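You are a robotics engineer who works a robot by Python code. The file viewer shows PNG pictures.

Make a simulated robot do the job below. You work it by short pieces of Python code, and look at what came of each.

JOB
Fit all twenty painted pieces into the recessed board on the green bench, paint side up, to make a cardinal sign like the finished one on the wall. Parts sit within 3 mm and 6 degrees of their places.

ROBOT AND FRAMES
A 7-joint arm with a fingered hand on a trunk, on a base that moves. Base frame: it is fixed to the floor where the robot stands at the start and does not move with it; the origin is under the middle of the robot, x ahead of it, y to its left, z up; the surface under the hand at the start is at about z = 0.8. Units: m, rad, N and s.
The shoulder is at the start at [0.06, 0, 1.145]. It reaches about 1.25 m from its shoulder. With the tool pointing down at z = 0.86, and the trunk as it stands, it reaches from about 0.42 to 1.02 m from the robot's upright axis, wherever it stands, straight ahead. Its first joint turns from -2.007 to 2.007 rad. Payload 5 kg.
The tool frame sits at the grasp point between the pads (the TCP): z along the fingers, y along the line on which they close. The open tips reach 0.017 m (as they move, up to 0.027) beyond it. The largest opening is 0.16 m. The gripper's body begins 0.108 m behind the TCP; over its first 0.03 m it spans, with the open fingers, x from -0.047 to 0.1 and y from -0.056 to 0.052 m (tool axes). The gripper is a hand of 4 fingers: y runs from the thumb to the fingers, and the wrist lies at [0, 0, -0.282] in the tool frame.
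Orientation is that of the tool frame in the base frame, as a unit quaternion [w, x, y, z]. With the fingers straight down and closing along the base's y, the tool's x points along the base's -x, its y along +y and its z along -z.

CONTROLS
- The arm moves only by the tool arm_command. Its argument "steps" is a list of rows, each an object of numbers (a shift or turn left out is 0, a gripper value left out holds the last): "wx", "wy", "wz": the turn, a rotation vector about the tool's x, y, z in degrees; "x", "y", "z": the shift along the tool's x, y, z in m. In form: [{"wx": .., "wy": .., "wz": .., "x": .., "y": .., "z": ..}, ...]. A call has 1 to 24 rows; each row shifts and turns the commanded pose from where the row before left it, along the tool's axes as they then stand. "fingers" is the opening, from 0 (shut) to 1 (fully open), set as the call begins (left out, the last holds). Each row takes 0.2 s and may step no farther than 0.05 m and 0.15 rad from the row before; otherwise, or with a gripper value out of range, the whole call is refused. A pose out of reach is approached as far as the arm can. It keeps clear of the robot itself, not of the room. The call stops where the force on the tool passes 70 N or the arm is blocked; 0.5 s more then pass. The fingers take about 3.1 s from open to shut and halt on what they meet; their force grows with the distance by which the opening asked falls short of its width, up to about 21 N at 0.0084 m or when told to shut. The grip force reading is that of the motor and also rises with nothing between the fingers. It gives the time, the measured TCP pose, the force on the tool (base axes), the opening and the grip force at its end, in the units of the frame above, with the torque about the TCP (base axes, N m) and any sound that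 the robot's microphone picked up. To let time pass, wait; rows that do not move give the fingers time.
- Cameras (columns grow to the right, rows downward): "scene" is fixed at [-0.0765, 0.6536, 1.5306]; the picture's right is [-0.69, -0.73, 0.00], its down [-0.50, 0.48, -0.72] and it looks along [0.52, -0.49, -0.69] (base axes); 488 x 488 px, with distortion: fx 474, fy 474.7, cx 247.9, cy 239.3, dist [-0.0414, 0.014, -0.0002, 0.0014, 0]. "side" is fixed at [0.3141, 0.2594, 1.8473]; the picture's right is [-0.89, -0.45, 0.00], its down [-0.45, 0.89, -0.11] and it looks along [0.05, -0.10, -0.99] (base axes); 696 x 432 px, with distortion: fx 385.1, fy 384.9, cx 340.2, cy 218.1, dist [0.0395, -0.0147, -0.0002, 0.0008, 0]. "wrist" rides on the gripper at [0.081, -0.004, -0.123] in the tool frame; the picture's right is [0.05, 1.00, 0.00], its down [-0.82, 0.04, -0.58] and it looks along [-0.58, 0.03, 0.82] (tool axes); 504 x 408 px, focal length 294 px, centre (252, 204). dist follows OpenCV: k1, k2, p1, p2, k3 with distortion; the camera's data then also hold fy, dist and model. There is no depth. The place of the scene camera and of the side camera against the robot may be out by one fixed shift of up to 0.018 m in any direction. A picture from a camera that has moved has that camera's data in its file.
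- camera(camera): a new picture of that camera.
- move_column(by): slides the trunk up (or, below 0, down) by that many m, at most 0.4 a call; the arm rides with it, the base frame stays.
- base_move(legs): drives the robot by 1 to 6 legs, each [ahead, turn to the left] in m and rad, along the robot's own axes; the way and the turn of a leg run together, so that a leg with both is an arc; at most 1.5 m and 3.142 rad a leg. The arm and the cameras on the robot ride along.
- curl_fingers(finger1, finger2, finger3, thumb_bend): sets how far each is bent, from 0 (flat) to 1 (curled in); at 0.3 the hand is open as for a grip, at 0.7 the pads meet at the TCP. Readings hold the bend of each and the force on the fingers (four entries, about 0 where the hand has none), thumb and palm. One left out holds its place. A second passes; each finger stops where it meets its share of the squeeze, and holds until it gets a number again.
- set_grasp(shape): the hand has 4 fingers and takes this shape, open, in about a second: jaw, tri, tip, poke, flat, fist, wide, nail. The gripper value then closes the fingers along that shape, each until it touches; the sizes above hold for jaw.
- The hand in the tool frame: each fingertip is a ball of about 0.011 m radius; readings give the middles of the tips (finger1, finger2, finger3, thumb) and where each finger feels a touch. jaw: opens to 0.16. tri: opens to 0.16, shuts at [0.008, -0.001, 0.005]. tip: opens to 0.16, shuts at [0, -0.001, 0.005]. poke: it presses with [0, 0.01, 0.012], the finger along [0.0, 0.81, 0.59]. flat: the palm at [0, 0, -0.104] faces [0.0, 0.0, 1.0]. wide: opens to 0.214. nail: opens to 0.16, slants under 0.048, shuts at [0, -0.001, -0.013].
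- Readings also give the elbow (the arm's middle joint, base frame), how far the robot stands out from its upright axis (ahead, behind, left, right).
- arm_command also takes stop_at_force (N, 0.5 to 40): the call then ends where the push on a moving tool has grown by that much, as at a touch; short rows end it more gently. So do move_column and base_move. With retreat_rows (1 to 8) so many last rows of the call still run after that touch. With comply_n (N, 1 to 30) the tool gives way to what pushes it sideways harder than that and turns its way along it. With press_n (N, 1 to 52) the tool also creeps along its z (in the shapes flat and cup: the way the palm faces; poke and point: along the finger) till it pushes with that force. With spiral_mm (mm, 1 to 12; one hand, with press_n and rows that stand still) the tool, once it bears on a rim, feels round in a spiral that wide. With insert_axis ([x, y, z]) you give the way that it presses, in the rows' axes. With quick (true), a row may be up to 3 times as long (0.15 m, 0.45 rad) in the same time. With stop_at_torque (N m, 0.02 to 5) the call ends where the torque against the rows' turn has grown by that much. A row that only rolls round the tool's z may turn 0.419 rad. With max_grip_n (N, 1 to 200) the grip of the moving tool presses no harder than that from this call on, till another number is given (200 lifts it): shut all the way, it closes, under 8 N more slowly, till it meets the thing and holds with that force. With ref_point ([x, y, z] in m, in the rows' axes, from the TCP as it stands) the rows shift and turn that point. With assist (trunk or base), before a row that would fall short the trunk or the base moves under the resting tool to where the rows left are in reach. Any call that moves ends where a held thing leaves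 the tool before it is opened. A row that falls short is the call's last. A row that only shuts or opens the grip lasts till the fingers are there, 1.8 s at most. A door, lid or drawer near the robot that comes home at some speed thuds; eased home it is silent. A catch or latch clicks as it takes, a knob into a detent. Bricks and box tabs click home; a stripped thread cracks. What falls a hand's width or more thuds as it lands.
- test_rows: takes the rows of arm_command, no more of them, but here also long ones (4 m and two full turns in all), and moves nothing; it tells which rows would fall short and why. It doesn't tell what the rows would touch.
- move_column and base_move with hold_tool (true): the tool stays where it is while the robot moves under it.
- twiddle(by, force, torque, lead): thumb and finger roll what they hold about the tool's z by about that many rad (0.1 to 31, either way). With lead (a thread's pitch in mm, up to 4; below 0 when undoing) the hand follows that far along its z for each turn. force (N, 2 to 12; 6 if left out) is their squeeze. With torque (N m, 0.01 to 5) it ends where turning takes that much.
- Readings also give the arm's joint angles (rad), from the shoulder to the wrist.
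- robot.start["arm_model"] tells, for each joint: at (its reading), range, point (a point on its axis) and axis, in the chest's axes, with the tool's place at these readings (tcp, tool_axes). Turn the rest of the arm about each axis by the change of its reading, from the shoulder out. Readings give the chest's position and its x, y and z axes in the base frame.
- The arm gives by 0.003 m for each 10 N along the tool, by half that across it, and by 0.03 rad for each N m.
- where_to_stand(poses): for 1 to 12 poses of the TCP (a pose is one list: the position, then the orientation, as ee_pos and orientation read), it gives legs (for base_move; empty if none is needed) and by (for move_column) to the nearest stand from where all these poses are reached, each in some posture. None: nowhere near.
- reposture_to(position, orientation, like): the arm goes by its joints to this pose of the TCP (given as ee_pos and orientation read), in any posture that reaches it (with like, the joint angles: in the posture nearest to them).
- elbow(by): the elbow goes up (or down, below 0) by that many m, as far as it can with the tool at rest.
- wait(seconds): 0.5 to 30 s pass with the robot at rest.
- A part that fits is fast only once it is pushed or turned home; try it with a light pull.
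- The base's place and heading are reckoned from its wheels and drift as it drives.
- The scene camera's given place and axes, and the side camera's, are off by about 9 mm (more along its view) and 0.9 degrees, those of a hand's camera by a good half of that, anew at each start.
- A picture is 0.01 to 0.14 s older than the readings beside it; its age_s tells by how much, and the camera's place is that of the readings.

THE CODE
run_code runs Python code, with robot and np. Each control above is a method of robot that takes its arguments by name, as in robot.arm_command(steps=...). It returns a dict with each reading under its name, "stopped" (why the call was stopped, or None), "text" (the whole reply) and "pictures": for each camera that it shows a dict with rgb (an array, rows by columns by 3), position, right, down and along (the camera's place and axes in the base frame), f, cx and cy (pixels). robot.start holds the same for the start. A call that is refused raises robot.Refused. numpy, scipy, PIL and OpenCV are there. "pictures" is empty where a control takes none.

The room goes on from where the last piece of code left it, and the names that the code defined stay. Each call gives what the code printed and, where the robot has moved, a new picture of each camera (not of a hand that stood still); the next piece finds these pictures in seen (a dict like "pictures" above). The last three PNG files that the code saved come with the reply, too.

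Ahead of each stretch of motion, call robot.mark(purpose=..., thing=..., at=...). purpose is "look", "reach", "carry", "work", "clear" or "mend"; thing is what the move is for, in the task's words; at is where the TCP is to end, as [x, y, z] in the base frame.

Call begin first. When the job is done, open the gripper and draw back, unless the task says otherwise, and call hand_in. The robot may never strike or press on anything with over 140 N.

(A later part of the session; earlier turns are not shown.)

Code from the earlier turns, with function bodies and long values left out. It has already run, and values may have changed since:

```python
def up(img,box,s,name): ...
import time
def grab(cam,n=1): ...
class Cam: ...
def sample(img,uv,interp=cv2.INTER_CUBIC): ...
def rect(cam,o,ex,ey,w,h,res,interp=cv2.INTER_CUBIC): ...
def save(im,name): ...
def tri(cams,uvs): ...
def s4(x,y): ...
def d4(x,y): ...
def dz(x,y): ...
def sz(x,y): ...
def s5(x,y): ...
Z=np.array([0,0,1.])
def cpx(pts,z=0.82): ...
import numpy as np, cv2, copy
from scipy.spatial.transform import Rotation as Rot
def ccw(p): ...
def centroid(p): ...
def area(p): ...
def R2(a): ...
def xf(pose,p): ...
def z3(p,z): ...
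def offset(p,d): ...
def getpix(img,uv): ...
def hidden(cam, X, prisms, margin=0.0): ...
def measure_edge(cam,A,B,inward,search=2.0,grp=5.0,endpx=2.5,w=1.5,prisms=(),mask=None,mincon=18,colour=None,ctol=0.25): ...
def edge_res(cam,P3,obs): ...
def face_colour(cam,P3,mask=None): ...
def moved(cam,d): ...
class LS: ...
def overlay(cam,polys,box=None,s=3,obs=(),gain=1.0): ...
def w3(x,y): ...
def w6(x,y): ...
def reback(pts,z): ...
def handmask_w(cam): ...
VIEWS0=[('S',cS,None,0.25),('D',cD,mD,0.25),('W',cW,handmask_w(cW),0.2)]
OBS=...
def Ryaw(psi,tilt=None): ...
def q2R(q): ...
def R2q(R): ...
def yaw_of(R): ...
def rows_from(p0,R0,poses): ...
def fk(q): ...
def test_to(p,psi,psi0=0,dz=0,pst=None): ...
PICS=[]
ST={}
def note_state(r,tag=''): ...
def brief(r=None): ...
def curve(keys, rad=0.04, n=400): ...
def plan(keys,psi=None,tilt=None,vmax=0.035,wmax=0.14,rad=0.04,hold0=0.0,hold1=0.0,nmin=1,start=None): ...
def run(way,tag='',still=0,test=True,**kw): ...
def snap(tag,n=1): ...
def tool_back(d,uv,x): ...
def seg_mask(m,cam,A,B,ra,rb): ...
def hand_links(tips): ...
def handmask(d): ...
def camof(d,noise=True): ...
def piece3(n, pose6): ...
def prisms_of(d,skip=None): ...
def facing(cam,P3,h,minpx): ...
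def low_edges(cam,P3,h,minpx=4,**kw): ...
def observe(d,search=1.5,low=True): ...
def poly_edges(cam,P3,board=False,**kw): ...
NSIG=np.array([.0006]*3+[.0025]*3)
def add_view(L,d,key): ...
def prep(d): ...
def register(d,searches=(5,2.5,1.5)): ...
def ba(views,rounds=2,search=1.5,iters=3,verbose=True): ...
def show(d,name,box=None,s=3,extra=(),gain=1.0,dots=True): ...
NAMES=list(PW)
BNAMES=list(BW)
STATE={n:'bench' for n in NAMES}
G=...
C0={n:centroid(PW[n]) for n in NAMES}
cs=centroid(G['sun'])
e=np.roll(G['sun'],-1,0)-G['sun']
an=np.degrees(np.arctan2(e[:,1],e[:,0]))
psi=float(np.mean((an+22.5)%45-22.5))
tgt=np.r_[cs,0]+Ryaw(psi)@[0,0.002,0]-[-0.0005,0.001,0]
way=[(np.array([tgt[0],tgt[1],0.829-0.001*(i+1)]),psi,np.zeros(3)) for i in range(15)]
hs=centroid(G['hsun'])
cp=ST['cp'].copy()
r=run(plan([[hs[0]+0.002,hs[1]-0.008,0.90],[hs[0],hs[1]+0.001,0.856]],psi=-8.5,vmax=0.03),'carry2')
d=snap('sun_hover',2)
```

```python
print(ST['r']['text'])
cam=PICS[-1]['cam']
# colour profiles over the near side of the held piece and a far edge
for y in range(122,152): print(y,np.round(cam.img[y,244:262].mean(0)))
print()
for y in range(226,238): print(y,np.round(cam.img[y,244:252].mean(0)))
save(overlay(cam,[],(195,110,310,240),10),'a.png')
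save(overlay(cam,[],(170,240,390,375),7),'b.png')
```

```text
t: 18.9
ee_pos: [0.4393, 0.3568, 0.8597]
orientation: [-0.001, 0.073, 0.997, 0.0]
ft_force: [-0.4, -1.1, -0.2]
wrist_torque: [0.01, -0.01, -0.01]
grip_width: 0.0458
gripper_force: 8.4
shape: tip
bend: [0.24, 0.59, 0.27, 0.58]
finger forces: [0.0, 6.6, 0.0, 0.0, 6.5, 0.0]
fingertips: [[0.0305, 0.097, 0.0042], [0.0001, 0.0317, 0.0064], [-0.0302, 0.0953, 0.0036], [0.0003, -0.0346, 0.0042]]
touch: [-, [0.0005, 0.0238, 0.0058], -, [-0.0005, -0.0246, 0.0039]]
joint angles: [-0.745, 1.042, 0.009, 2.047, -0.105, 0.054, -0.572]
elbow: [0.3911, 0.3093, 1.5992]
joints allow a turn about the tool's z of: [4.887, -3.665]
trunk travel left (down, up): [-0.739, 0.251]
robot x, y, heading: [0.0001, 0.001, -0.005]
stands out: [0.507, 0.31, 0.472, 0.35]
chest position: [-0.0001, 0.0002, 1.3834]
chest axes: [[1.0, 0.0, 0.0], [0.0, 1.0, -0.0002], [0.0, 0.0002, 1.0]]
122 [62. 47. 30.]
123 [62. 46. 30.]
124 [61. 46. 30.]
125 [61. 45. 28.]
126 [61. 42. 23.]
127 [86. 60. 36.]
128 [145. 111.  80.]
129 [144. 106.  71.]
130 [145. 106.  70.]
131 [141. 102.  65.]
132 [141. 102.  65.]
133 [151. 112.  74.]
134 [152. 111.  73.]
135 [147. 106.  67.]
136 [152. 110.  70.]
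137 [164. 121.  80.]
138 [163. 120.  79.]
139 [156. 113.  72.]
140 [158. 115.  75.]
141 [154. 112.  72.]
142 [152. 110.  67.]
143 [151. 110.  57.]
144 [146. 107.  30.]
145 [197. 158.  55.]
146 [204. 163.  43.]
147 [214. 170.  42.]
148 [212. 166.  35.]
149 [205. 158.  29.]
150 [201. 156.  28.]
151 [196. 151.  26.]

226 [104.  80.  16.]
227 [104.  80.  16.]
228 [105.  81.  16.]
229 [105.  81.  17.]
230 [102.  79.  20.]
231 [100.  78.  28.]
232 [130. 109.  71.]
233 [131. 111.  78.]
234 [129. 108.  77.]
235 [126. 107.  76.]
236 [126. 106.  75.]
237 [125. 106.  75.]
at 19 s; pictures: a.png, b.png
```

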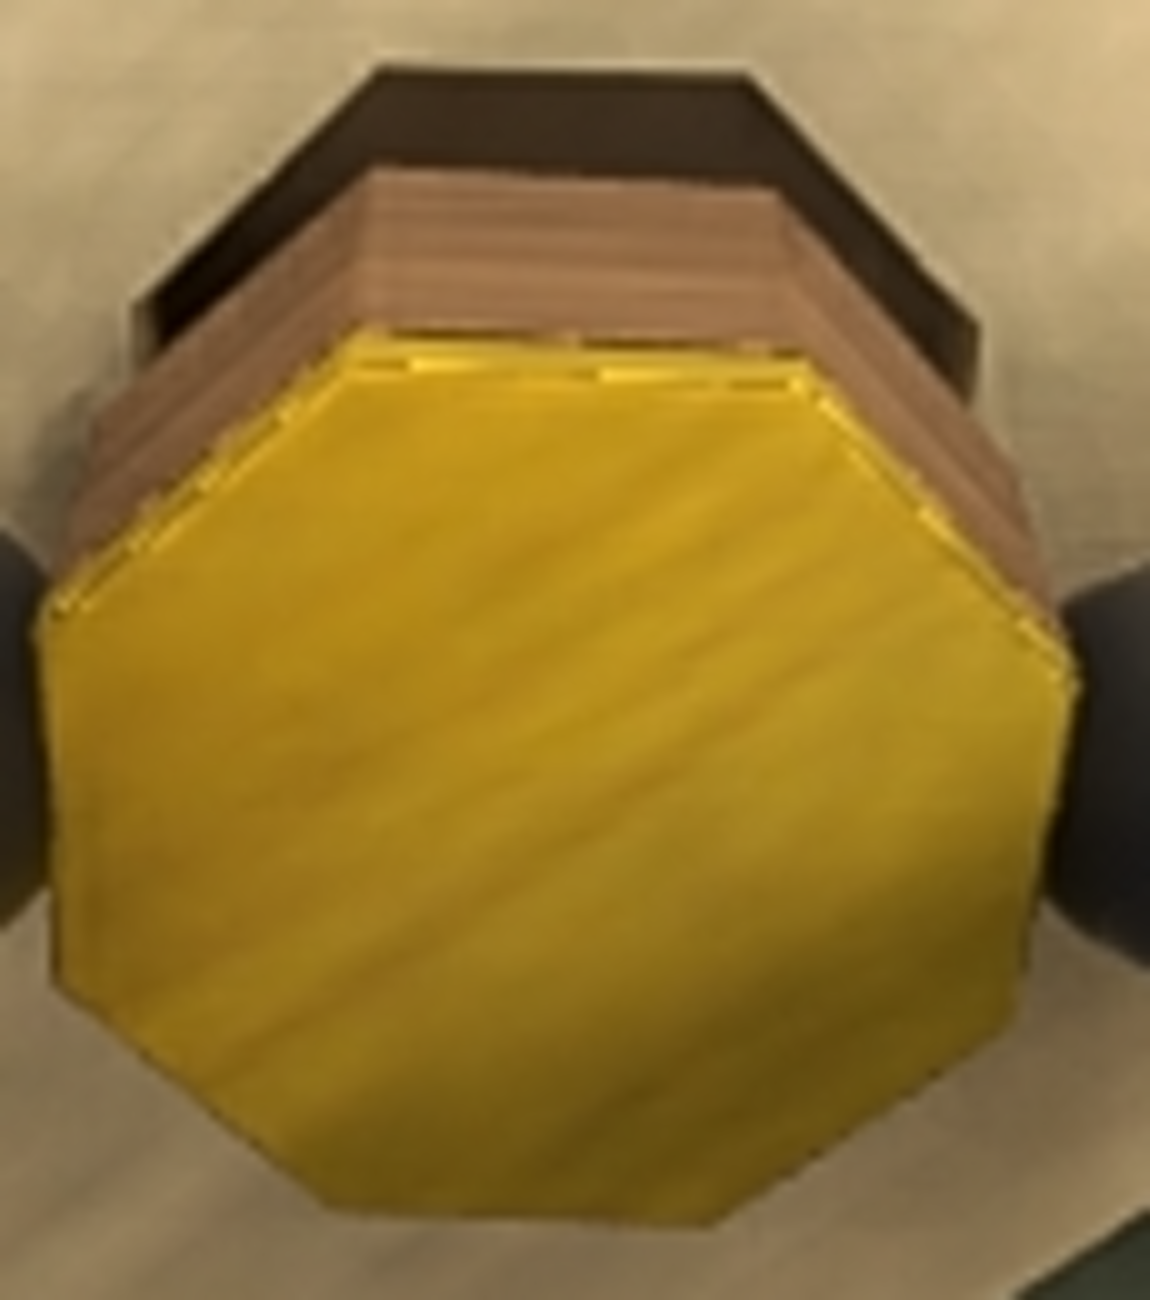

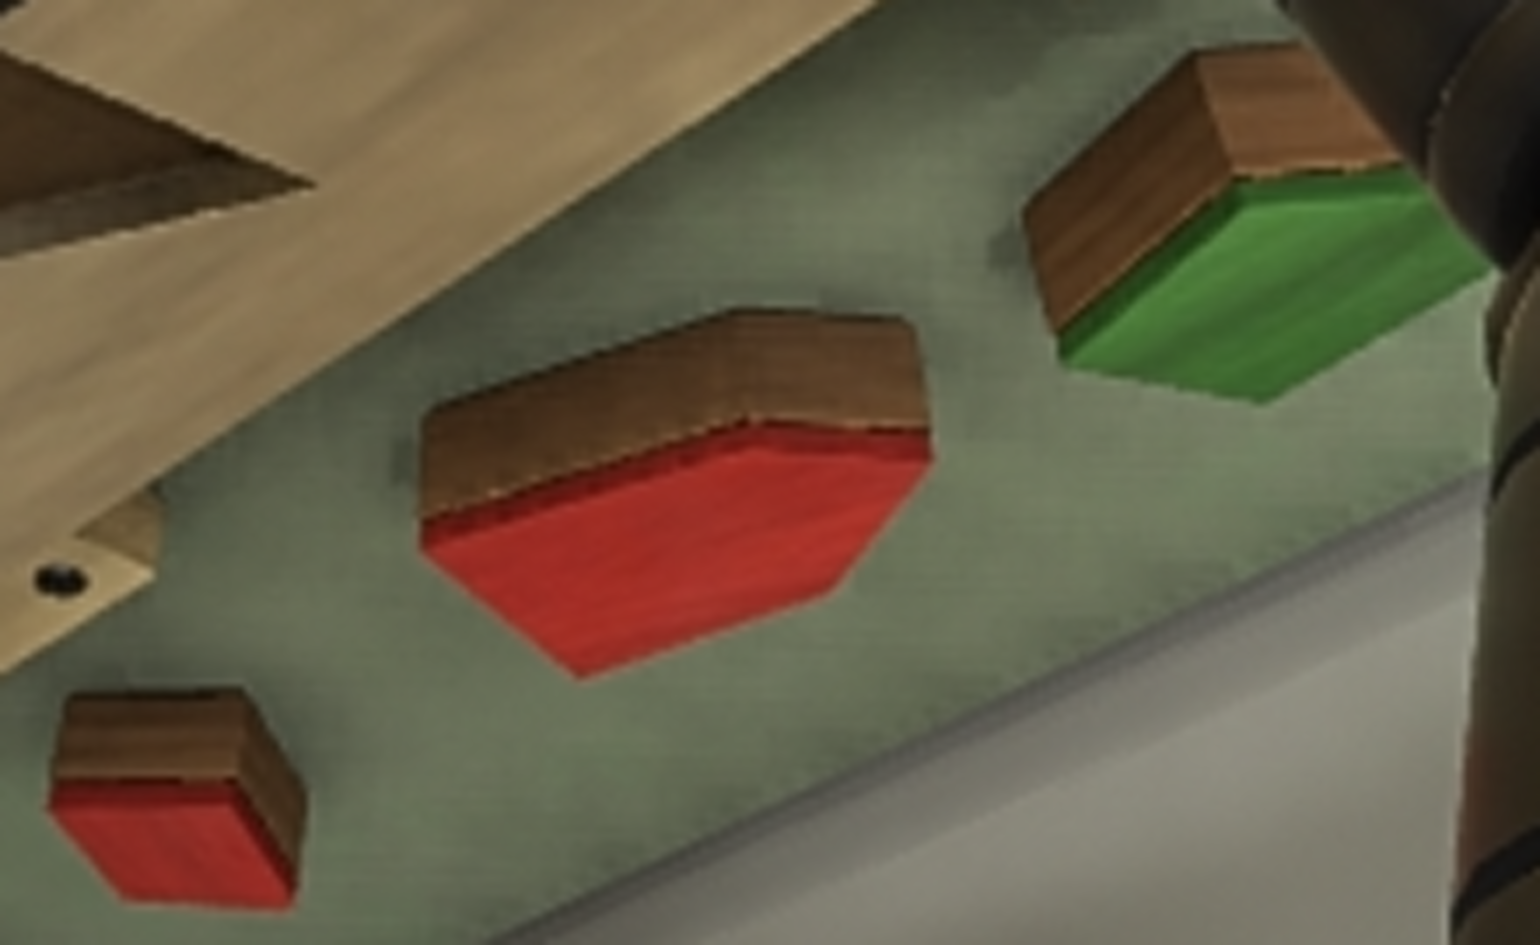

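```python
src5=r'''
def chroma_edge(cam,A,B,inward,colour,search=1.5,grp=8,endpx=3,w=1.6,prisms=(),mask=None,mincon=7):
    if min((A-cam.pos)@cam.R[:,2],(B-cam.pos)@cam.R[:,2])<0.03: return []
    a,b=cam.proj(A),cam.proj(B); L=np.linalg.norm(b-a)
    if L<2*endpx+2 or L>3000: return []
    ng=max(1,int(round((L-2*endpx)/grp))); k=max(3,int((L-2*endpx)/ng*1.5))
    t=endpx/L+(1-2*endpx/L)*(np.arange(ng*k)+.5)/(ng*k)
    X=A+t[:,None]*(B-A); uv=cam.proj(X); tg=(b-a)/L; n=np.array([tg[1],-tg[0]]); M=(A+B)/2
    n=-n*np.sign((cam.proj(M+1e-4*inward)-cam.proj(M))@n)
    H,W=cam.img.shape[:2]; m=search+w+1
    ok=(uv[:,0]>m)&(uv[:,0]<W-1-m)&(uv[:,1]>m)&(uv[:,1]<H-1-m)
    if len(prisms): ok&=~hidden(cam,X,prisms,0.001)
    if mask is not None:
        ii=np.clip(np.round(uv).astype(int),0,[W-1,H-1]); ok&=~mask[ii[:,1],ii[:,0]]
    ds=0.125; s=np.arange(-m-0.5,m+0.5+1e-6,ds); out=[]; cn=colour/np.linalg.norm(colour)
    wood=np.array([140,100,62.]); wd=wood-(wood@cn)*cn; wd/=np.linalg.norm(wd)
    for g in range(ng):
        sl=slice(g*k,(g+1)*k)
        if not ok[sl].all(): continue
        pr=getpix(cam.img,uv[sl,None]+s[None,:,None]*n).mean(0); v=pr@wd
        idx=np.where(np.abs(s)<=search)[0]; h=6; sc=v[idx+h]-v[idx-h]; j=np.argmax(sc)
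        if j==0 or j==len(idx)-1: continue
        s0=s[idx[j]]; good=True
        for it in range(3):
            vi,vo=np.interp([s0-w,s0+w],s,v); con=vo-vi
            if con<mincon or vi>0.55*vo: good=False;break
            al=(vo-v)/con; cr=np.where((al[:-1]>=.5)&(al[1:]<.5)&(np.abs(s[:-1]-s0)<w))[0]
            if not len(cr): good=False;break
            c0=cr[np.argmin(np.abs(s[cr]-s0))]; s0=s[c0]+ds*(al[c0]-.5)/(al[c0]-al[c0+1])
            if abs(s0)>search+0.6: good=False;break
        if good:
            tm=t[sl].mean(); out.append((tm,cam.proj(A+tm*(B-A))+s0*n,n,con))
    return out
def piece_obs(cam,n,P3,up,search,mask,prisms,low=True,lowprisms=()):
    """columns: edge,t,u,v,nx,ny,contrast,level (0 top,1 paint line,2 bottom)"""
    col=face_colour(cam,P3,mask)
    if col is None: return np.zeros((0,8))
    h=G['h'+n+'_'][0]; tp=G['tp'][0]; res=[]; N=len(P3)
    for i in range(N):
        A,B=P3[i],P3[(i+1)%N]; e=(B-A)/np.linalg.norm(B-A); out=np.cross(e,up); M=(A+B)/2
        if min((A-cam.pos)@cam.R[:,2],(B-cam.pos)@cam.R[:,2])<0.03: continue
        a,b=cam.proj(A),cam.proj(B); t=(b-a)/np.linalg.norm(b-a); v=cam.proj(M-up*h)-cam.proj(M); px=abs(t[0]*v[1]-t[1]*v[0])*np.sign((cam.pos-M)@out)
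        add=lambda lst,lev:res.extend((i,t,uv[0],uv[1],nn[0],nn[1],con,lev) for t,uv,nn,con in lst)
        if px<0.6: add(measure_edge(cam,A,B,-out,search=search,grp=8,endpx=3,mask=mask,colour=col,ctol=0.25,mincon=14,prisms=prisms),0)
        elif px>2.5:
            if not n.startswith('branch'): add(chroma_edge(cam,A-up*tp,B-up*tp,up,col,search=search,mask=mask,prisms=prisms),1)
            if low and px>max(4,search+2): add(measure_edge(cam,A-up*h,B-up*h,up,search=search,grp=8,endpx=3,mask=mask,mincon=14,prisms=list(prisms)+list(lowprisms)),2)
    return np.array(res).reshape(-1,8)
LSIG=np.array([0.2,0.3,0.4])
def piece_res(cam,P3,up,h,tp,bev,o):
    i=o[:,0].astype(int); lev=o[:,7].astype(int); dn=np.array([bev,tp,h])[lev][:,None]*up
    A=P3[i]-dn; B=P3[(i+1)%len(P3)]-dn; X=A+o[:,1:2]*(B-A)
    uv=cam.proj(X); tg=cam.proj(X+1e-3*(B-A))-uv; tg/=np.linalg.norm(tg,axis=1)[:,None]; nn=np.c_[tg[:,1],-tg[:,0]]
    nn*=np.sign((nn*o[:,4:6]).sum(1))[:,None]
    return ((o[:,2:4]-uv)*nn).sum(1)/LSIG[lev]
def observe(d,search=1.5,low=True):
    cam=camof(d); m=d['mask']; obs={}; zt=G['zt'][0]; zb=G['zb'][0]
    boardp=[(G['outer'],zt,zb-0.0005)]
    for n in NAMES:
        if d['state'][n]!='bench': continue
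        o=piece_obs(cam,n,z3(G[n],zt+G['h'+n+'_'][0]),Z,search,m,prisms_of(d,n),low,boardp)
        if len(o): obs[n]=o
    pr=prisms_of(d)
    for n in BNAMES:
        P3=z3(G[n],zb)
        o=poly_edges(cam,P3,inside=(n=='outer'),search=search,grp=9 if n!='outer' else 16,endpx=3,mask=m,mincon=45,prisms=pr,board=True)
        if len(o): obs[n]=o
        if low and n!='outer':
            o=low_edges(cam,P3,-G['dep'][0],search=search,grp=12,endpx=7,mask=m,mincon=14,prisms=pr,minpx=4.5)
            if len(o): obs['flo:'+n]=o
    d['obs']=obs
def add_view(L,d,key):
    c0=d['cam']; L.p[key]=d['dn']; L.prior(key,np.zeros(6),NSIG); cache={}
    def cf(he,dn):
        k=(he.tobytes(),dn.tobytes())
        if k not in cache:
            if len(cache)>40: cache.clear()
            cache[k]=moved(moved(c0,he),dn)
        return cache[k]
    for n,o in d['obs'].items():
        if n in NAMES: L.add(['he',key,n,'zt','h'+n+'_','tp','bev'],lambda he,dn,p,zt,h,tp,bev,o=o:piece_res(cf(he,dn),z3(p,zt[0]+h[0]),Z,h[0],tp[0],bev[0],o),tag=(key,n))
        elif n in BNAMES: L.add(['he',key,n,'zb','bias'],lambda he,dn,p,z,b,o=o:(edge_res(cf(he,dn),z3(p,z[0]),o)-b[0])/0.15,tag=(key,n))
        elif n.startswith('flo:'): L.add(['he',key,n[4:],'zb','dep'],lambda he,dn,p,z,dp,o=o:edge_res(cf(he,dn),z3(p,z[0]-dp[0]),o)/0.6,tag=(key,n))
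def ba(views,rounds=1,search=1.5,iters=3,verbose=True,reobserve=None):
    for rnd in range(rounds):
        L=LS(); L.p.update(G); L.fixed={'inset','bev'}
        L.prior('he',np.zeros(6),[.004]*3+[.007]*3); L.prior('zt',[.8009],[.0002]); L.prior('bias',[0],[.1]); L.prior('dep',[.006],[.002]); L.prior('tp',[.003],[.002])
        for k,cam,m,sg in VIEWS0[:2]:
            L.prior(k,np.zeros(6),[.012]*6)
            for (kk,n),o in OBS.items():
                if kk!=k or not len(o): continue
                if n in NAMES: L.add([k,n,'zt','h'+n+'_'],lambda dd,p,zt,h,cam=cam,o=o:edge_res(moved(cam,dd),z3(p,zt[0]+h[0]),o)/0.8)
                else: L.add([k,n,'zb'],lambda dd,p,z,cam=cam,o=o:edge_res(moved(cam,dd),z3(p,z[0]),o)/0.4)
        for n in NAMES: L.prior(n,G[n],0.004); L.prior('h'+n+'_',[0.021],[0.005])
        for n in BNAMES: L.prior(n,G[n],0.004)
        for i,d in enumerate(views):
            prep(d)
            if reobserve is None or any(d is x for x in reobserve) or 'obs' not in d: observe(d,search)
            add_view(L,d,('v',i))
        L.solve(iters)
        for k in G: G[k]=L.p[k]
        for i,d in enumerate(views): d['dn']=L.p['v',i]
    if verbose:
        print('he',G['he'],L.sig('he')); print('zt',G['zt'],'zb',G['zb'],'dep',G['dep'],'tp',G['tp'],'bias',G['bias'])
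        for i,d in list(enumerate(views))[-(verbose if verbose is not True else 99):]:
            rr=np.concatenate([fn(*[L.p[k] for k in keys]) for keys,fn,rob,t in L.terms if rob and t is not None and t[0]==('v',i)]+[[]])
            print(d['tag'],np.round(d['dn']*1000,1),len(rr),np.round(np.median(np.abs(rr)),2))
    return L
def tool_of(d):
    c=camof(d); Rhe=Rot.from_rotvec(G['he'][3:]).as_matrix(); Rc=c.R@Rhe.T; pc=c.pos-Rc@G['he'][:3]
    R=Rc@RCT.T; return pc-R@PCT,R
def compose(p,R,hold): return np.r_[p+R@hold[:3],Rot.from_matrix(R@Rot.from_rotvec(hold[3:]).as_matrix()).as_rotvec()]
def relative(p,R,pose): return np.r_[R.T@(pose[:3]-p),Rot.from_matrix(R.T@Rot.from_rotvec(pose[3:]).as_matrix()).as_rotvec()]
def nudge(pose,x): return np.r_[pose[:3]+x[:3],(Rot.from_rotvec(x[3:])*Rot.from_rotvec(pose[3:])).as_rotvec()]
def upof(pose): return Rot.from_rotvec(pose[3:]).apply(Z)
def bench_pose(n): return np.r_[C0[n],G['zt'][0]+G['h'+n+'_'][0],0,0,0]
def fit_piece(d,n,pose0,sig,searches=(6,3,1.5,1.5),start=None,low=True,lowprisms=(),mask=None):
    cam=camof(d); x=np.zeros(6) if start is None else start; h=G['h'+n+'_'][0]; pr=prisms_of(d,n); mask=d['mask'] if mask is None else mask
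    for s in searches:
        pose=nudge(pose0,x); o=piece_obs(cam,n,piece3(n,pose),upof(pose),s,mask,pr,low and s<4,lowprisms)
        if not len(o): continue
        L=LS(); L.p['x']=x; L.prior('x',np.zeros(6),sig)
        def f(x):
            ps=nudge(pose0,x); return piece_res(cam,piece3(n,ps),upof(ps),h,G['tp'][0],G['bev'][0],o)
        L.add(['x'],f); L.solve(8,c=max(1.5,s*1.5) if s>2 else 1.5); x=L.p['x']
    if not len(o): return pose0,o,dict(x=x,n=0,med=None,sig=np.array(sig))
    r=f(x); return nudge(pose0,x),o,dict(x=x,n=len(o),med=float(np.median(np.abs(r))),sig=L.sig('x'),r=r)
'''
open('lib5.py','w').write(src5); exec(src5)
G['tp']=np.array([0.003]); G['bev']=np.array([0.0003])
RCT=Rot.from_matrix([d['R'].T@d['cam'].R for d in PICS]).mean().as_matrix(); PCT=np.mean([d['R'].T@(d['cam'].pos-d['p']) for d in PICS],0); print(PCT)
dg,dm,dh=PICS[-3:]
for d in (dg,dm,dh): prep(d)
dt=PICS[-4]
register(dg)
pg,Rg=tool_of(dg); HOLD=relative(pg,Rg,bench_pose('sun'))
for d in (dg,dm,dh): d['held']=compose(*tool_of(d),HOLD); register(d); d['held']=compose(*tool_of(d),HOLD); print(d['tag'],d['fit'],d['dn'])
t0=time.time(); L=ba(PICS[1:],rounds=2,search=3,verbose=False); L=ba(PICS[1:],rounds=2); print(time.time()-t0)
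print({n:float(round(G['h'+n+'_'][0]*1000,1)) for n in NAMES})
for d in PICS[1:]:
    p,R=tool_of(d); print(d['tag'],'vis-cmd',np.round((p-d['cp'])*1000,1),np.round(np.degrees(Rot.from_matrix(R@d['cR'].T).as_rotvec()),2),'read-cmd',np.round((d['p']-d['cp'])*1000,1))
show(dm,'a.png'); show(dh,'b.png')
```

```text
[ 0.0812 -0.0041 -0.1223]
sun_grip (81, 0.8943089251931337) [ 0.0002 -0.0004  0.001  -0.0003  0.0017  0.0004]
sun_mid (137, 1.3304543964848026) [ 0.0007 -0.0019 -0.0001 -0.0025  0.0006  0.0016]
sun_hover (107, 0.7035457649645449) [ 0.0001 -0.0007 -0.0008  0.0013 -0.0026 -0.0003]
he [-0.001   0.0014  0.0016  0.0024  0.0029 -0.0004] [0.0005 0.0005 0.0005 0.0013 0.0014 0.0014]
zt [0.8009] zb [0.8176] dep [0.0068] tp [0.0044] bias [-0.1268]
start2 [-0.2  0.5 -0.4  0.7  1.5 -0.5] 126 0.24
sun_pre [ 0.1 -0.  -0.3  0.5  0.8 -0.8] 206 0.3
sun_touch [-0.5 -0.4  0.8 -0.  -0.   1.3] 163 0.27
sun_grip [ 0.6  0.   0.4 -1.4 -0.1  1.1] 127 0.2
sun_mid [ 0.5 -0.5 -0.  -0.7  0.7 -0.2] 164 0.21
sun_hover [-0.6  0.4 -0.4  1.2 -2.5 -1. ] 128 0.2
20.483102560043335
{'belly2': 20.5, 'beak': 22.8, 'leafL': 26.0, 'branchR': 21.4, 'branchL': 20.9, 'rump': 24.4, 'wingR': 21.1, 'leafT': 24.9, 'breast': 22.3, 'forehead': 18.8, 'crest': 24.1, 'mask': 23.9, 'belly1': 19.6, 'wingD': 21.3, 'tailR': 17.7, 'wingM': 21.1, 'cheek': 22.5, 'tailM': 17.8, 'sun': 25.2, 'back': 22.0}
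start2 vis-cmd [0.1 0.3 0. ] [0.01 0.14 0.04] read-cmd [-0.2  0.5 -0.5]
sun_pre vis-cmd [-1.5  1.4 -0.3] [0.32 0.19 0.07] read-cmd [-0.7  1.7 -0.2]
sun_touch vis-cmd [ 0.3 -0.  -0.3] [0.14 0.11 0.05] read-cmd [ 0.8 -0.4  0.3]
sun_grip vis-cmd [-0.3 -0.7 -1. ] [0.17 0.12 0.06] read-cmd [-0.7 -0.7 -1.3]
sun_mid vis-cmd [-1.3 -0.8  1. ] [-0.18  0.04  0.42] read-cmd [-1.4 -1.1  0.7]
sun_hover vis-cmd [0.1 0.4 3.1] [0.06 0.17 0.24] read-cmd [-0.5  0.7  3.7]
at 19 s; pictures: a.png, b.png
```

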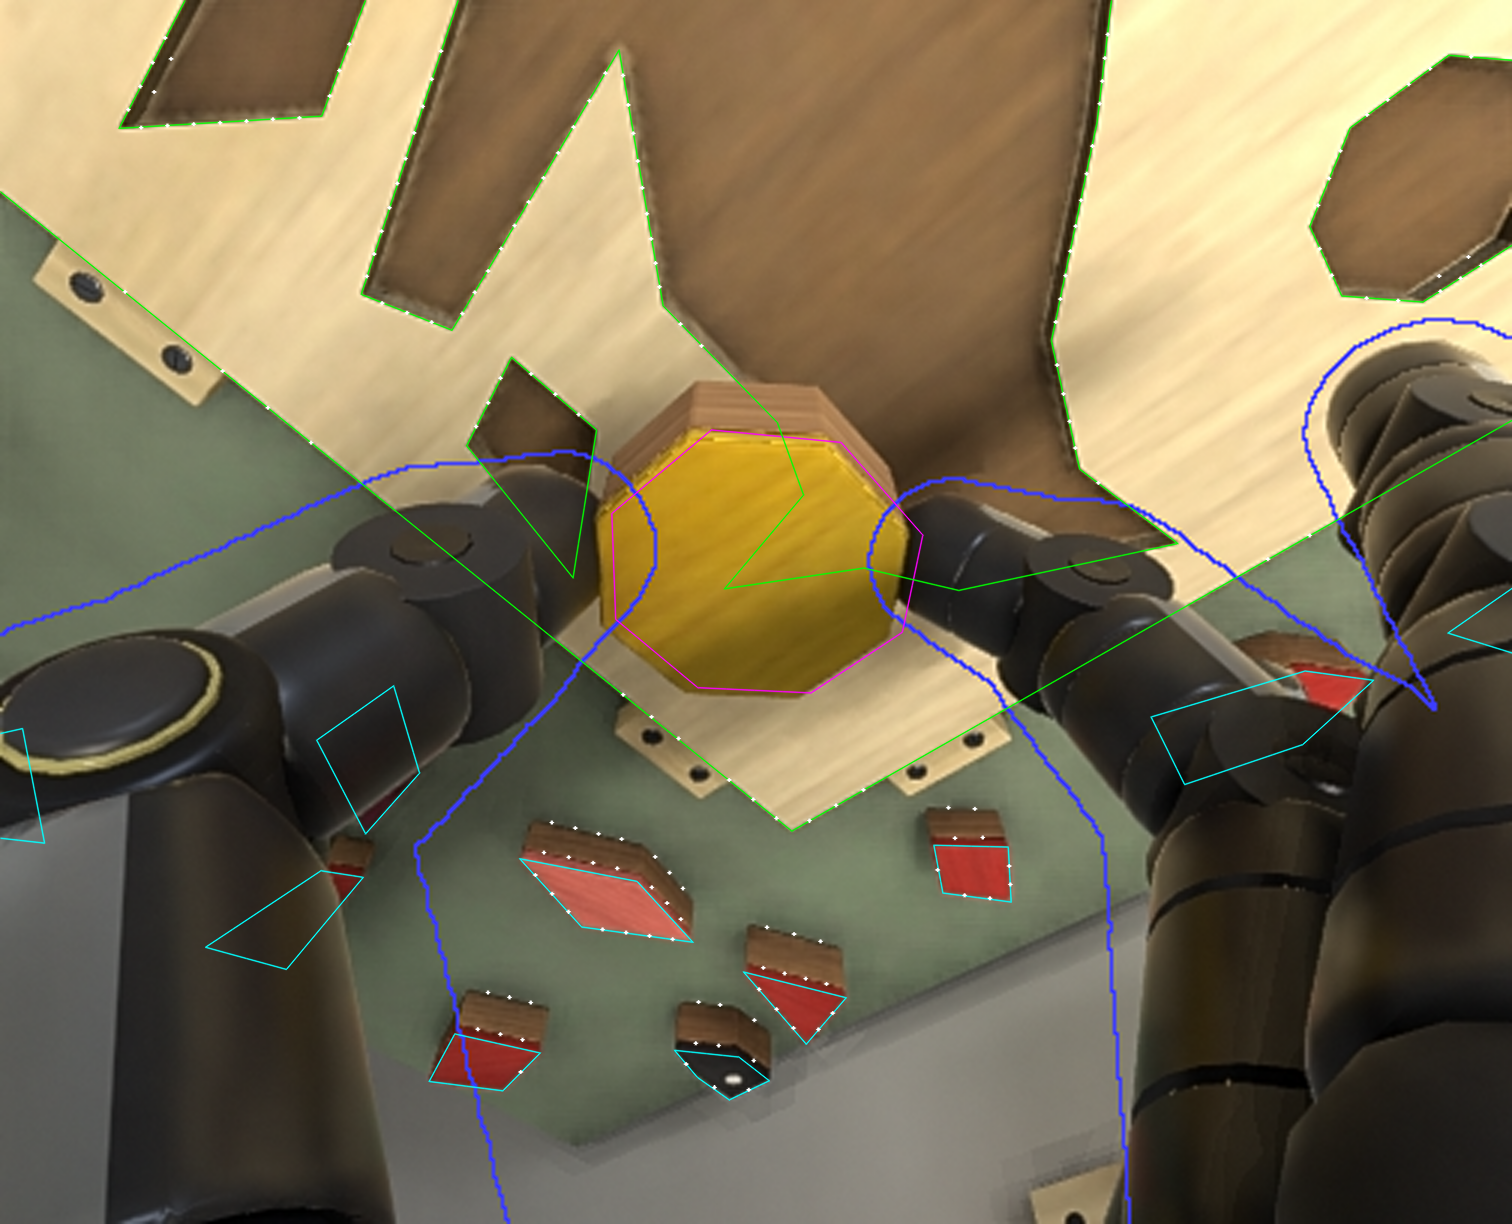

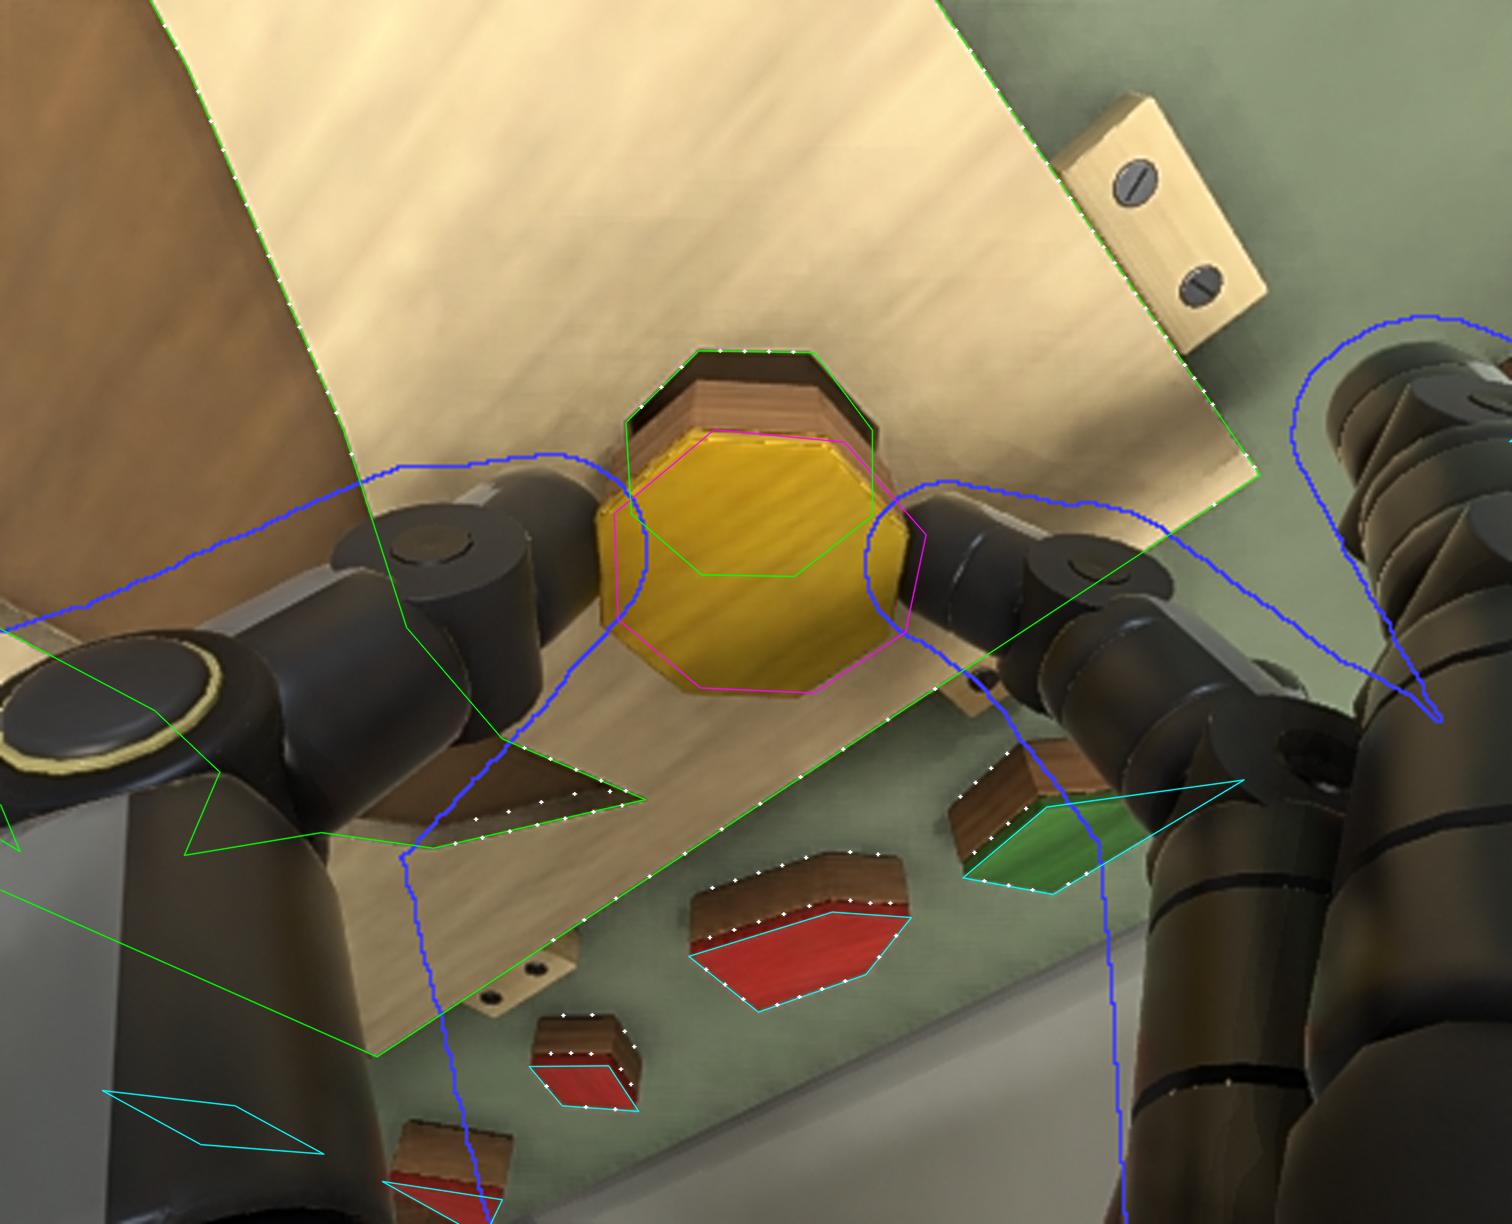

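```python
s5=open('lib5.py').read().replace("L.prior(n,G[n],0.004); L.prior('h'","L.prior(n,G[n],0.02); L.prior('h'").replace("for n in BNAMES: L.prior(n,G[n],0.004)","for n in BNAMES: L.prior(n,G[n],0.02)")
open('lib5.py','w').write(s5); exec(s5)
r=robot.wait(seconds=0.6); note_state(r,'wait'); brief()
d=snap('sun_hover2',3); prep(d); d['held']=dh['held']; register(d); print(d['fit'],d['dn'])
p,R=tool_of(d); print('vis-cmd',np.round((p-d['cp'])*1000,1),np.round(np.degrees(Rot.from_matrix(R@d['cR'].T).as_rotvec()),2))
pose0=compose(p,R,HOLD)
pose,o,info=fit_piece(d,'sun',pose0,[.003,.003,.001,.02,.02,.05],searches=(7,3,1.5,1.5),mask=np.zeros_like(d['mask']))
d['held']=pose; print(pose,info)
print('sun',np.round(np.linalg.norm(G['sun']-np.roll(G['sun'],1,0),axis=1)*1000,2),np.round(np.linalg.norm(G['sun']-centroid(G['sun']),axis=1)*1000,2))
print('hole',np.round(np.linalg.norm(G['hsun']-np.roll(G['hsun'],1,0),axis=1)*1000,2),np.round(np.linalg.norm(G['hsun']-centroid(G['hsun']),axis=1)*1000,2))
cam=camof(d); P=piece3('sun',pose)
save(overlay(cam,[(P,(255,0,255)),(P-upof(pose)*G['hsun_'][0],(0,255,255)),(z3(G['hsun'],G['zb'][0]),(0,255,0))],(190,105,315,240),10,[o]),'a.png')
```

```text
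t 19.5 p [0.4392, 0.357, 0.8595] yaw -8.1 err mm [-0.6  0.9  3.5] deg [0.24 0.1  0.35] F [0.2, 0.4, 0.1] w 0.0458 ff [0.1, 6.4, 0.1, 0.1, 6.4, 0.0] tips [0.0001 0.0317 0.0064] [ 0.0003 -0.0346  0.0042] q7 -0.572  
    touch [None, [0.0002, 0.0245, 0.0065], None, [0.0002, -0.0258, 0.0044]]
(107, 0.2443783095245177) [-0.0008  0.0004 -0.0008  0.0011 -0.0022 -0.0006]
vis-cmd [-0.2  0.5  3.3] [0.16 0.14 0.26]
[ 0.4393  0.3545  0.8617 -0.015   0.0078 -0.1419] {'x': array([-0.0002, -0.002 ,  0.0005, -0.0128,  0.009 , -0.0039]), 'n': 43, 'med': 1.094803502693729, 'sig': array([0.0001, 0.0001, 0.0002, 0.0049, 0.0047, 0.0058]), 'r': array([ 0.1723, -0.3287, -0.9717,  0.4898,  0.0039,  0.3403,  0.3162,  0.4165,  0.3285, -3.9961, -3.0588, -1.4379, -2.0011, -0.5568, -2.6318,  3.0098,  2.9922,
        2.8422,  5.1954,  4.7015,  3.0316,  3.1645,  1.5187,  0.9106,  0.1113, -0.9277, -1.4519, -0.6027, -1.8811, -1.425 , -2.2322,  1.2234,  1.2129,  1.0948,
        0.2849,  0.1064, -1.41  , -1.0658,  3.1284, -0.3666,  0.4115,  1.0444,  0.0107])}
sun [19.94 20.2  20.15 19.02 20.88 19.17 20.98 20.11] [26.14 26.18 26.26 26.24 25.93 26.46 26.22 26.21]
hole [19.24 19.7  21.64 20.61 20.34 20.79 20.42 22.01] [25.8  27.5  26.86 26.81 26.83 26.93 26.85 27.45]
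at 19 s; pictures: scene, wrist, side, a.png
```

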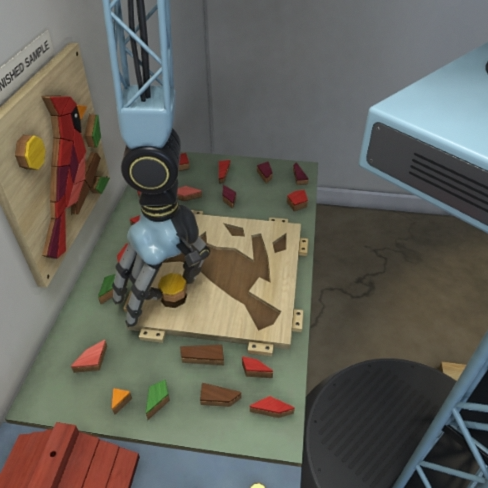

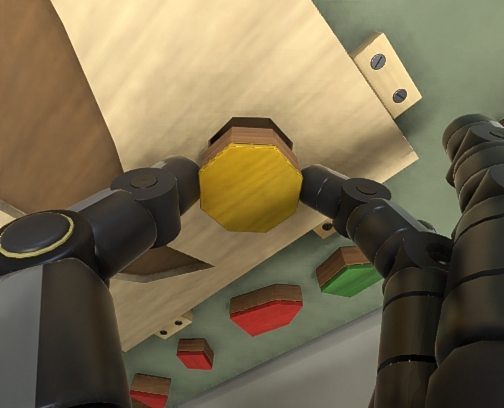

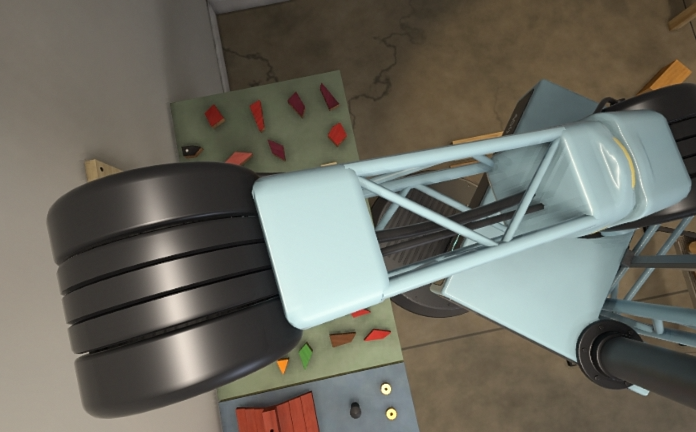

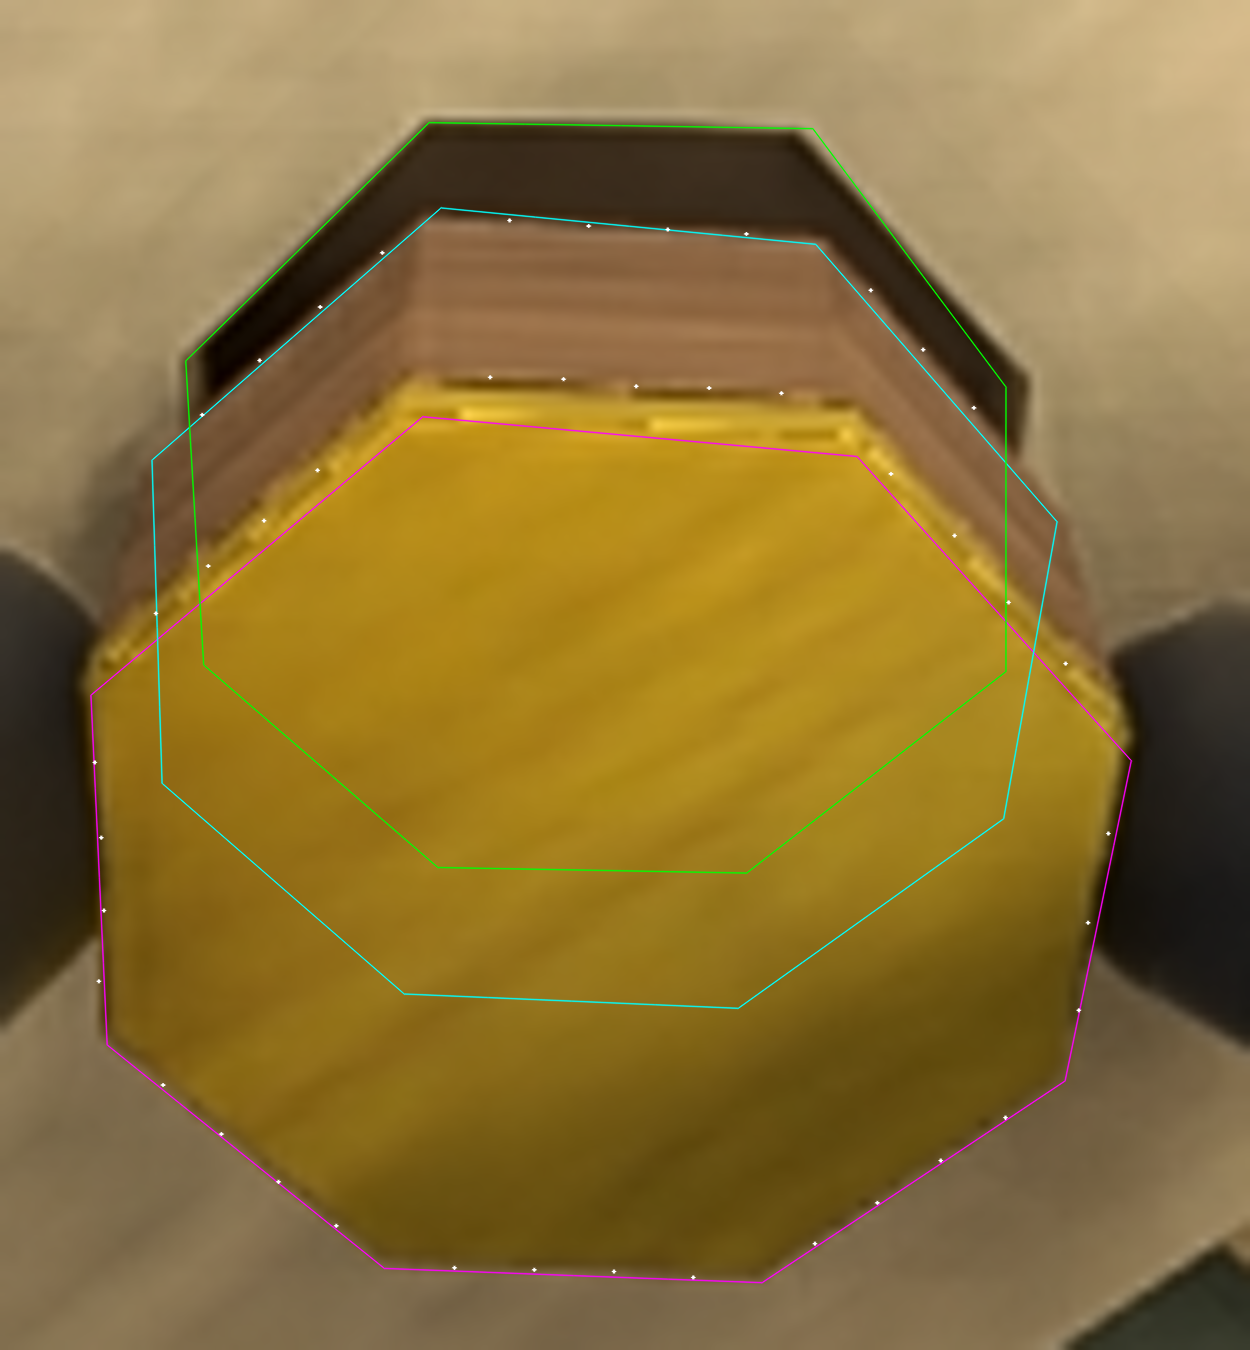

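```python
s5=open('lib5.py').read().replace("        L.solve(iters)\n","        for ex in EXTRA: ex(L,views)\n        L.solve(iters)\n        for i,d in enumerate(views):\n            if ('hp',i) in L.p: d['held']=nudge(d['held'],L.p['hp',i])\n")
open('lib5.py','w').write(s5); exec(s5)
src6=r'''
def regular_res(p):
    c=p.mean(0); z=(p-c)@np.array([1,1j]); w=np.exp(2j*np.pi*np.arange(8)/8); a=(z/w).mean(); r=z-a*w
    return np.r_[r.real,r.imag]/0.00004
def rect_res(p):
    e=np.roll(p,-1,0)-p; e=e/np.linalg.norm(e,axis=1)[:,None]
    return np.array([e[i]@e[i+1] for i in range(3)])/0.0002
def ex_shapes(L,views):
    L.add(['sun'],regular_res,False); L.add(['hsun'],regular_res,False); L.add(['outer'],rect_res,False)
def ex_held(L,views):
    for i,d in enumerate(views):
        if d.get('hobs') is None or not len(d['hobs']): continue
        n=[k for k in NAMES if d['state'][k]=='hand'][0]; L.p['hp',i]=np.zeros(6); L.prior(('hp',i),np.zeros(6),[.003,.003,.001,.015,.015,.05])
        def f(x,p,h,tp,cam=camof(d),pose0=d['held'].copy(),o=d['hobs'],n=n):
            ps=nudge(pose0,x); P=z3(p-C0[n],0)@Rot.from_rotvec(ps[3:]).as_matrix().T+ps[:3]
            return piece_res(cam,P,upof(ps),h[0],tp[0],G['bev'][0],o)/1.5
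        L.add([('hp',i),n,'h'+n+'_','tp'],f)
EXTRA=[ex_shapes,ex_held]
'''
open('lib6.py','w').write(src6); exec(src6)
d=PICS[-1]; d['hobs']=o
VIEWS=[PICS[1],PICS[2],PICS[3],PICS[4],PICS[5],PICS[7]]
L=ba(VIEWS,rounds=2,search=3,verbose=False); L=ba(VIEWS,rounds=1)
pose,o,info=fit_piece(d,'sun',d['held'],[.003,.003,.001,.02,.02,.05],searches=(3,1.5,1.5),mask=np.zeros_like(d['mask']))
d['held']=pose; d['hobs']=o; print(pose,info)
print('sun',np.round(np.linalg.norm(G['sun']-centroid(G['sun']),axis=1)*1000,2),G['hsun_'])
print('hole',np.round(np.linalg.norm(G['hsun']-centroid(G['hsun']),axis=1)*1000,2))
cam=camof(d); P=piece3('sun',pose)
save(overlay(cam,[(P,(255,0,255)),(P-upof(pose)*G['hsun_'][0],(0,255,255)),(z3(G['hsun'],G['zb'][0]),(0,255,0))],(190,105,315,240),10,[o]),'a.png')
save(overlay(camof(PICS[3]),[(z3(G['sun'],G['zt'][0]+G['hsun_'][0]),(255,0,255)),(z3(G['sun'],G['zt'][0]),(0,255,255))],(190,115,315,245),10,[PICS[3]['obs']['sun']]),'b.png')
```

```text
he [-0.0009  0.0016  0.0018  0.0028  0.0028  0.0001] [0.0014 0.0012 0.001  0.0012 0.0015 0.0017]
zt [0.8009] zb [0.8177] dep [0.0067] tp [0.0044] bias [-0.1185]
start2 [-0.3  0.4 -0.2  1.2  1.8 -0.6] 126 0.26
sun_pre [ 0.1  0.  -0.3  0.9  1.1 -0.8] 209 0.31
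sun_touch [-0.4 -0.5  0.7 -0.2  0.2  0.9] 164 0.27
sun_grip [ 0.7 -0.1  0.4 -1.5  0.2  0.8] 127 0.21
sun_mid [ 0.6 -0.3 -0.  -0.5  0.4 -0.2] 164 0.23
sun_hover2 [-0.7  0.5 -0.6  0.4 -3.2 -0.1] 129 0.24
[ 0.4393  0.3543  0.8614 -0.0146 -0.0083 -0.1435] {'x': array([-0.0002, -0.0001,  0.0001,  0.0052, -0.0084,  0.    ]), 'n': 40, 'med': 0.599342081359346, 'sig': array([0.0001, 0.0001, 0.0001, 0.0053, 0.0036, 0.0052]), 'r': array([-0.0831, -0.6443, -1.3635,  0.0245, -0.0548,  0.3734,  0.3906,  0.5544,  0.8056, -3.8426, -1.6793, -0.9542,  3.4941,  2.0463,  0.7658,  0.6597,  0.5101,
       -0.3178,  0.1814, -0.8401,  0.3528, -0.5074, -0.3123, -0.3367, -0.6453, -0.4749,  2.9192,  2.8947,  0.1624,  0.3343,  0.4019, -0.3417, -0.661 , -2.4915,
       -2.3841,  1.2177,  0.5423,  0.908 ,  1.1055, -0.3067])}
sun [26.37 26.35 26.37 26.36 26.36 26.37 26.35 26.37] [0.0248]
hole [26.87 26.87 26.87 26.86 26.87 26.87 26.87 26.87]
at 19 s; pictures: a.png, b.png
```

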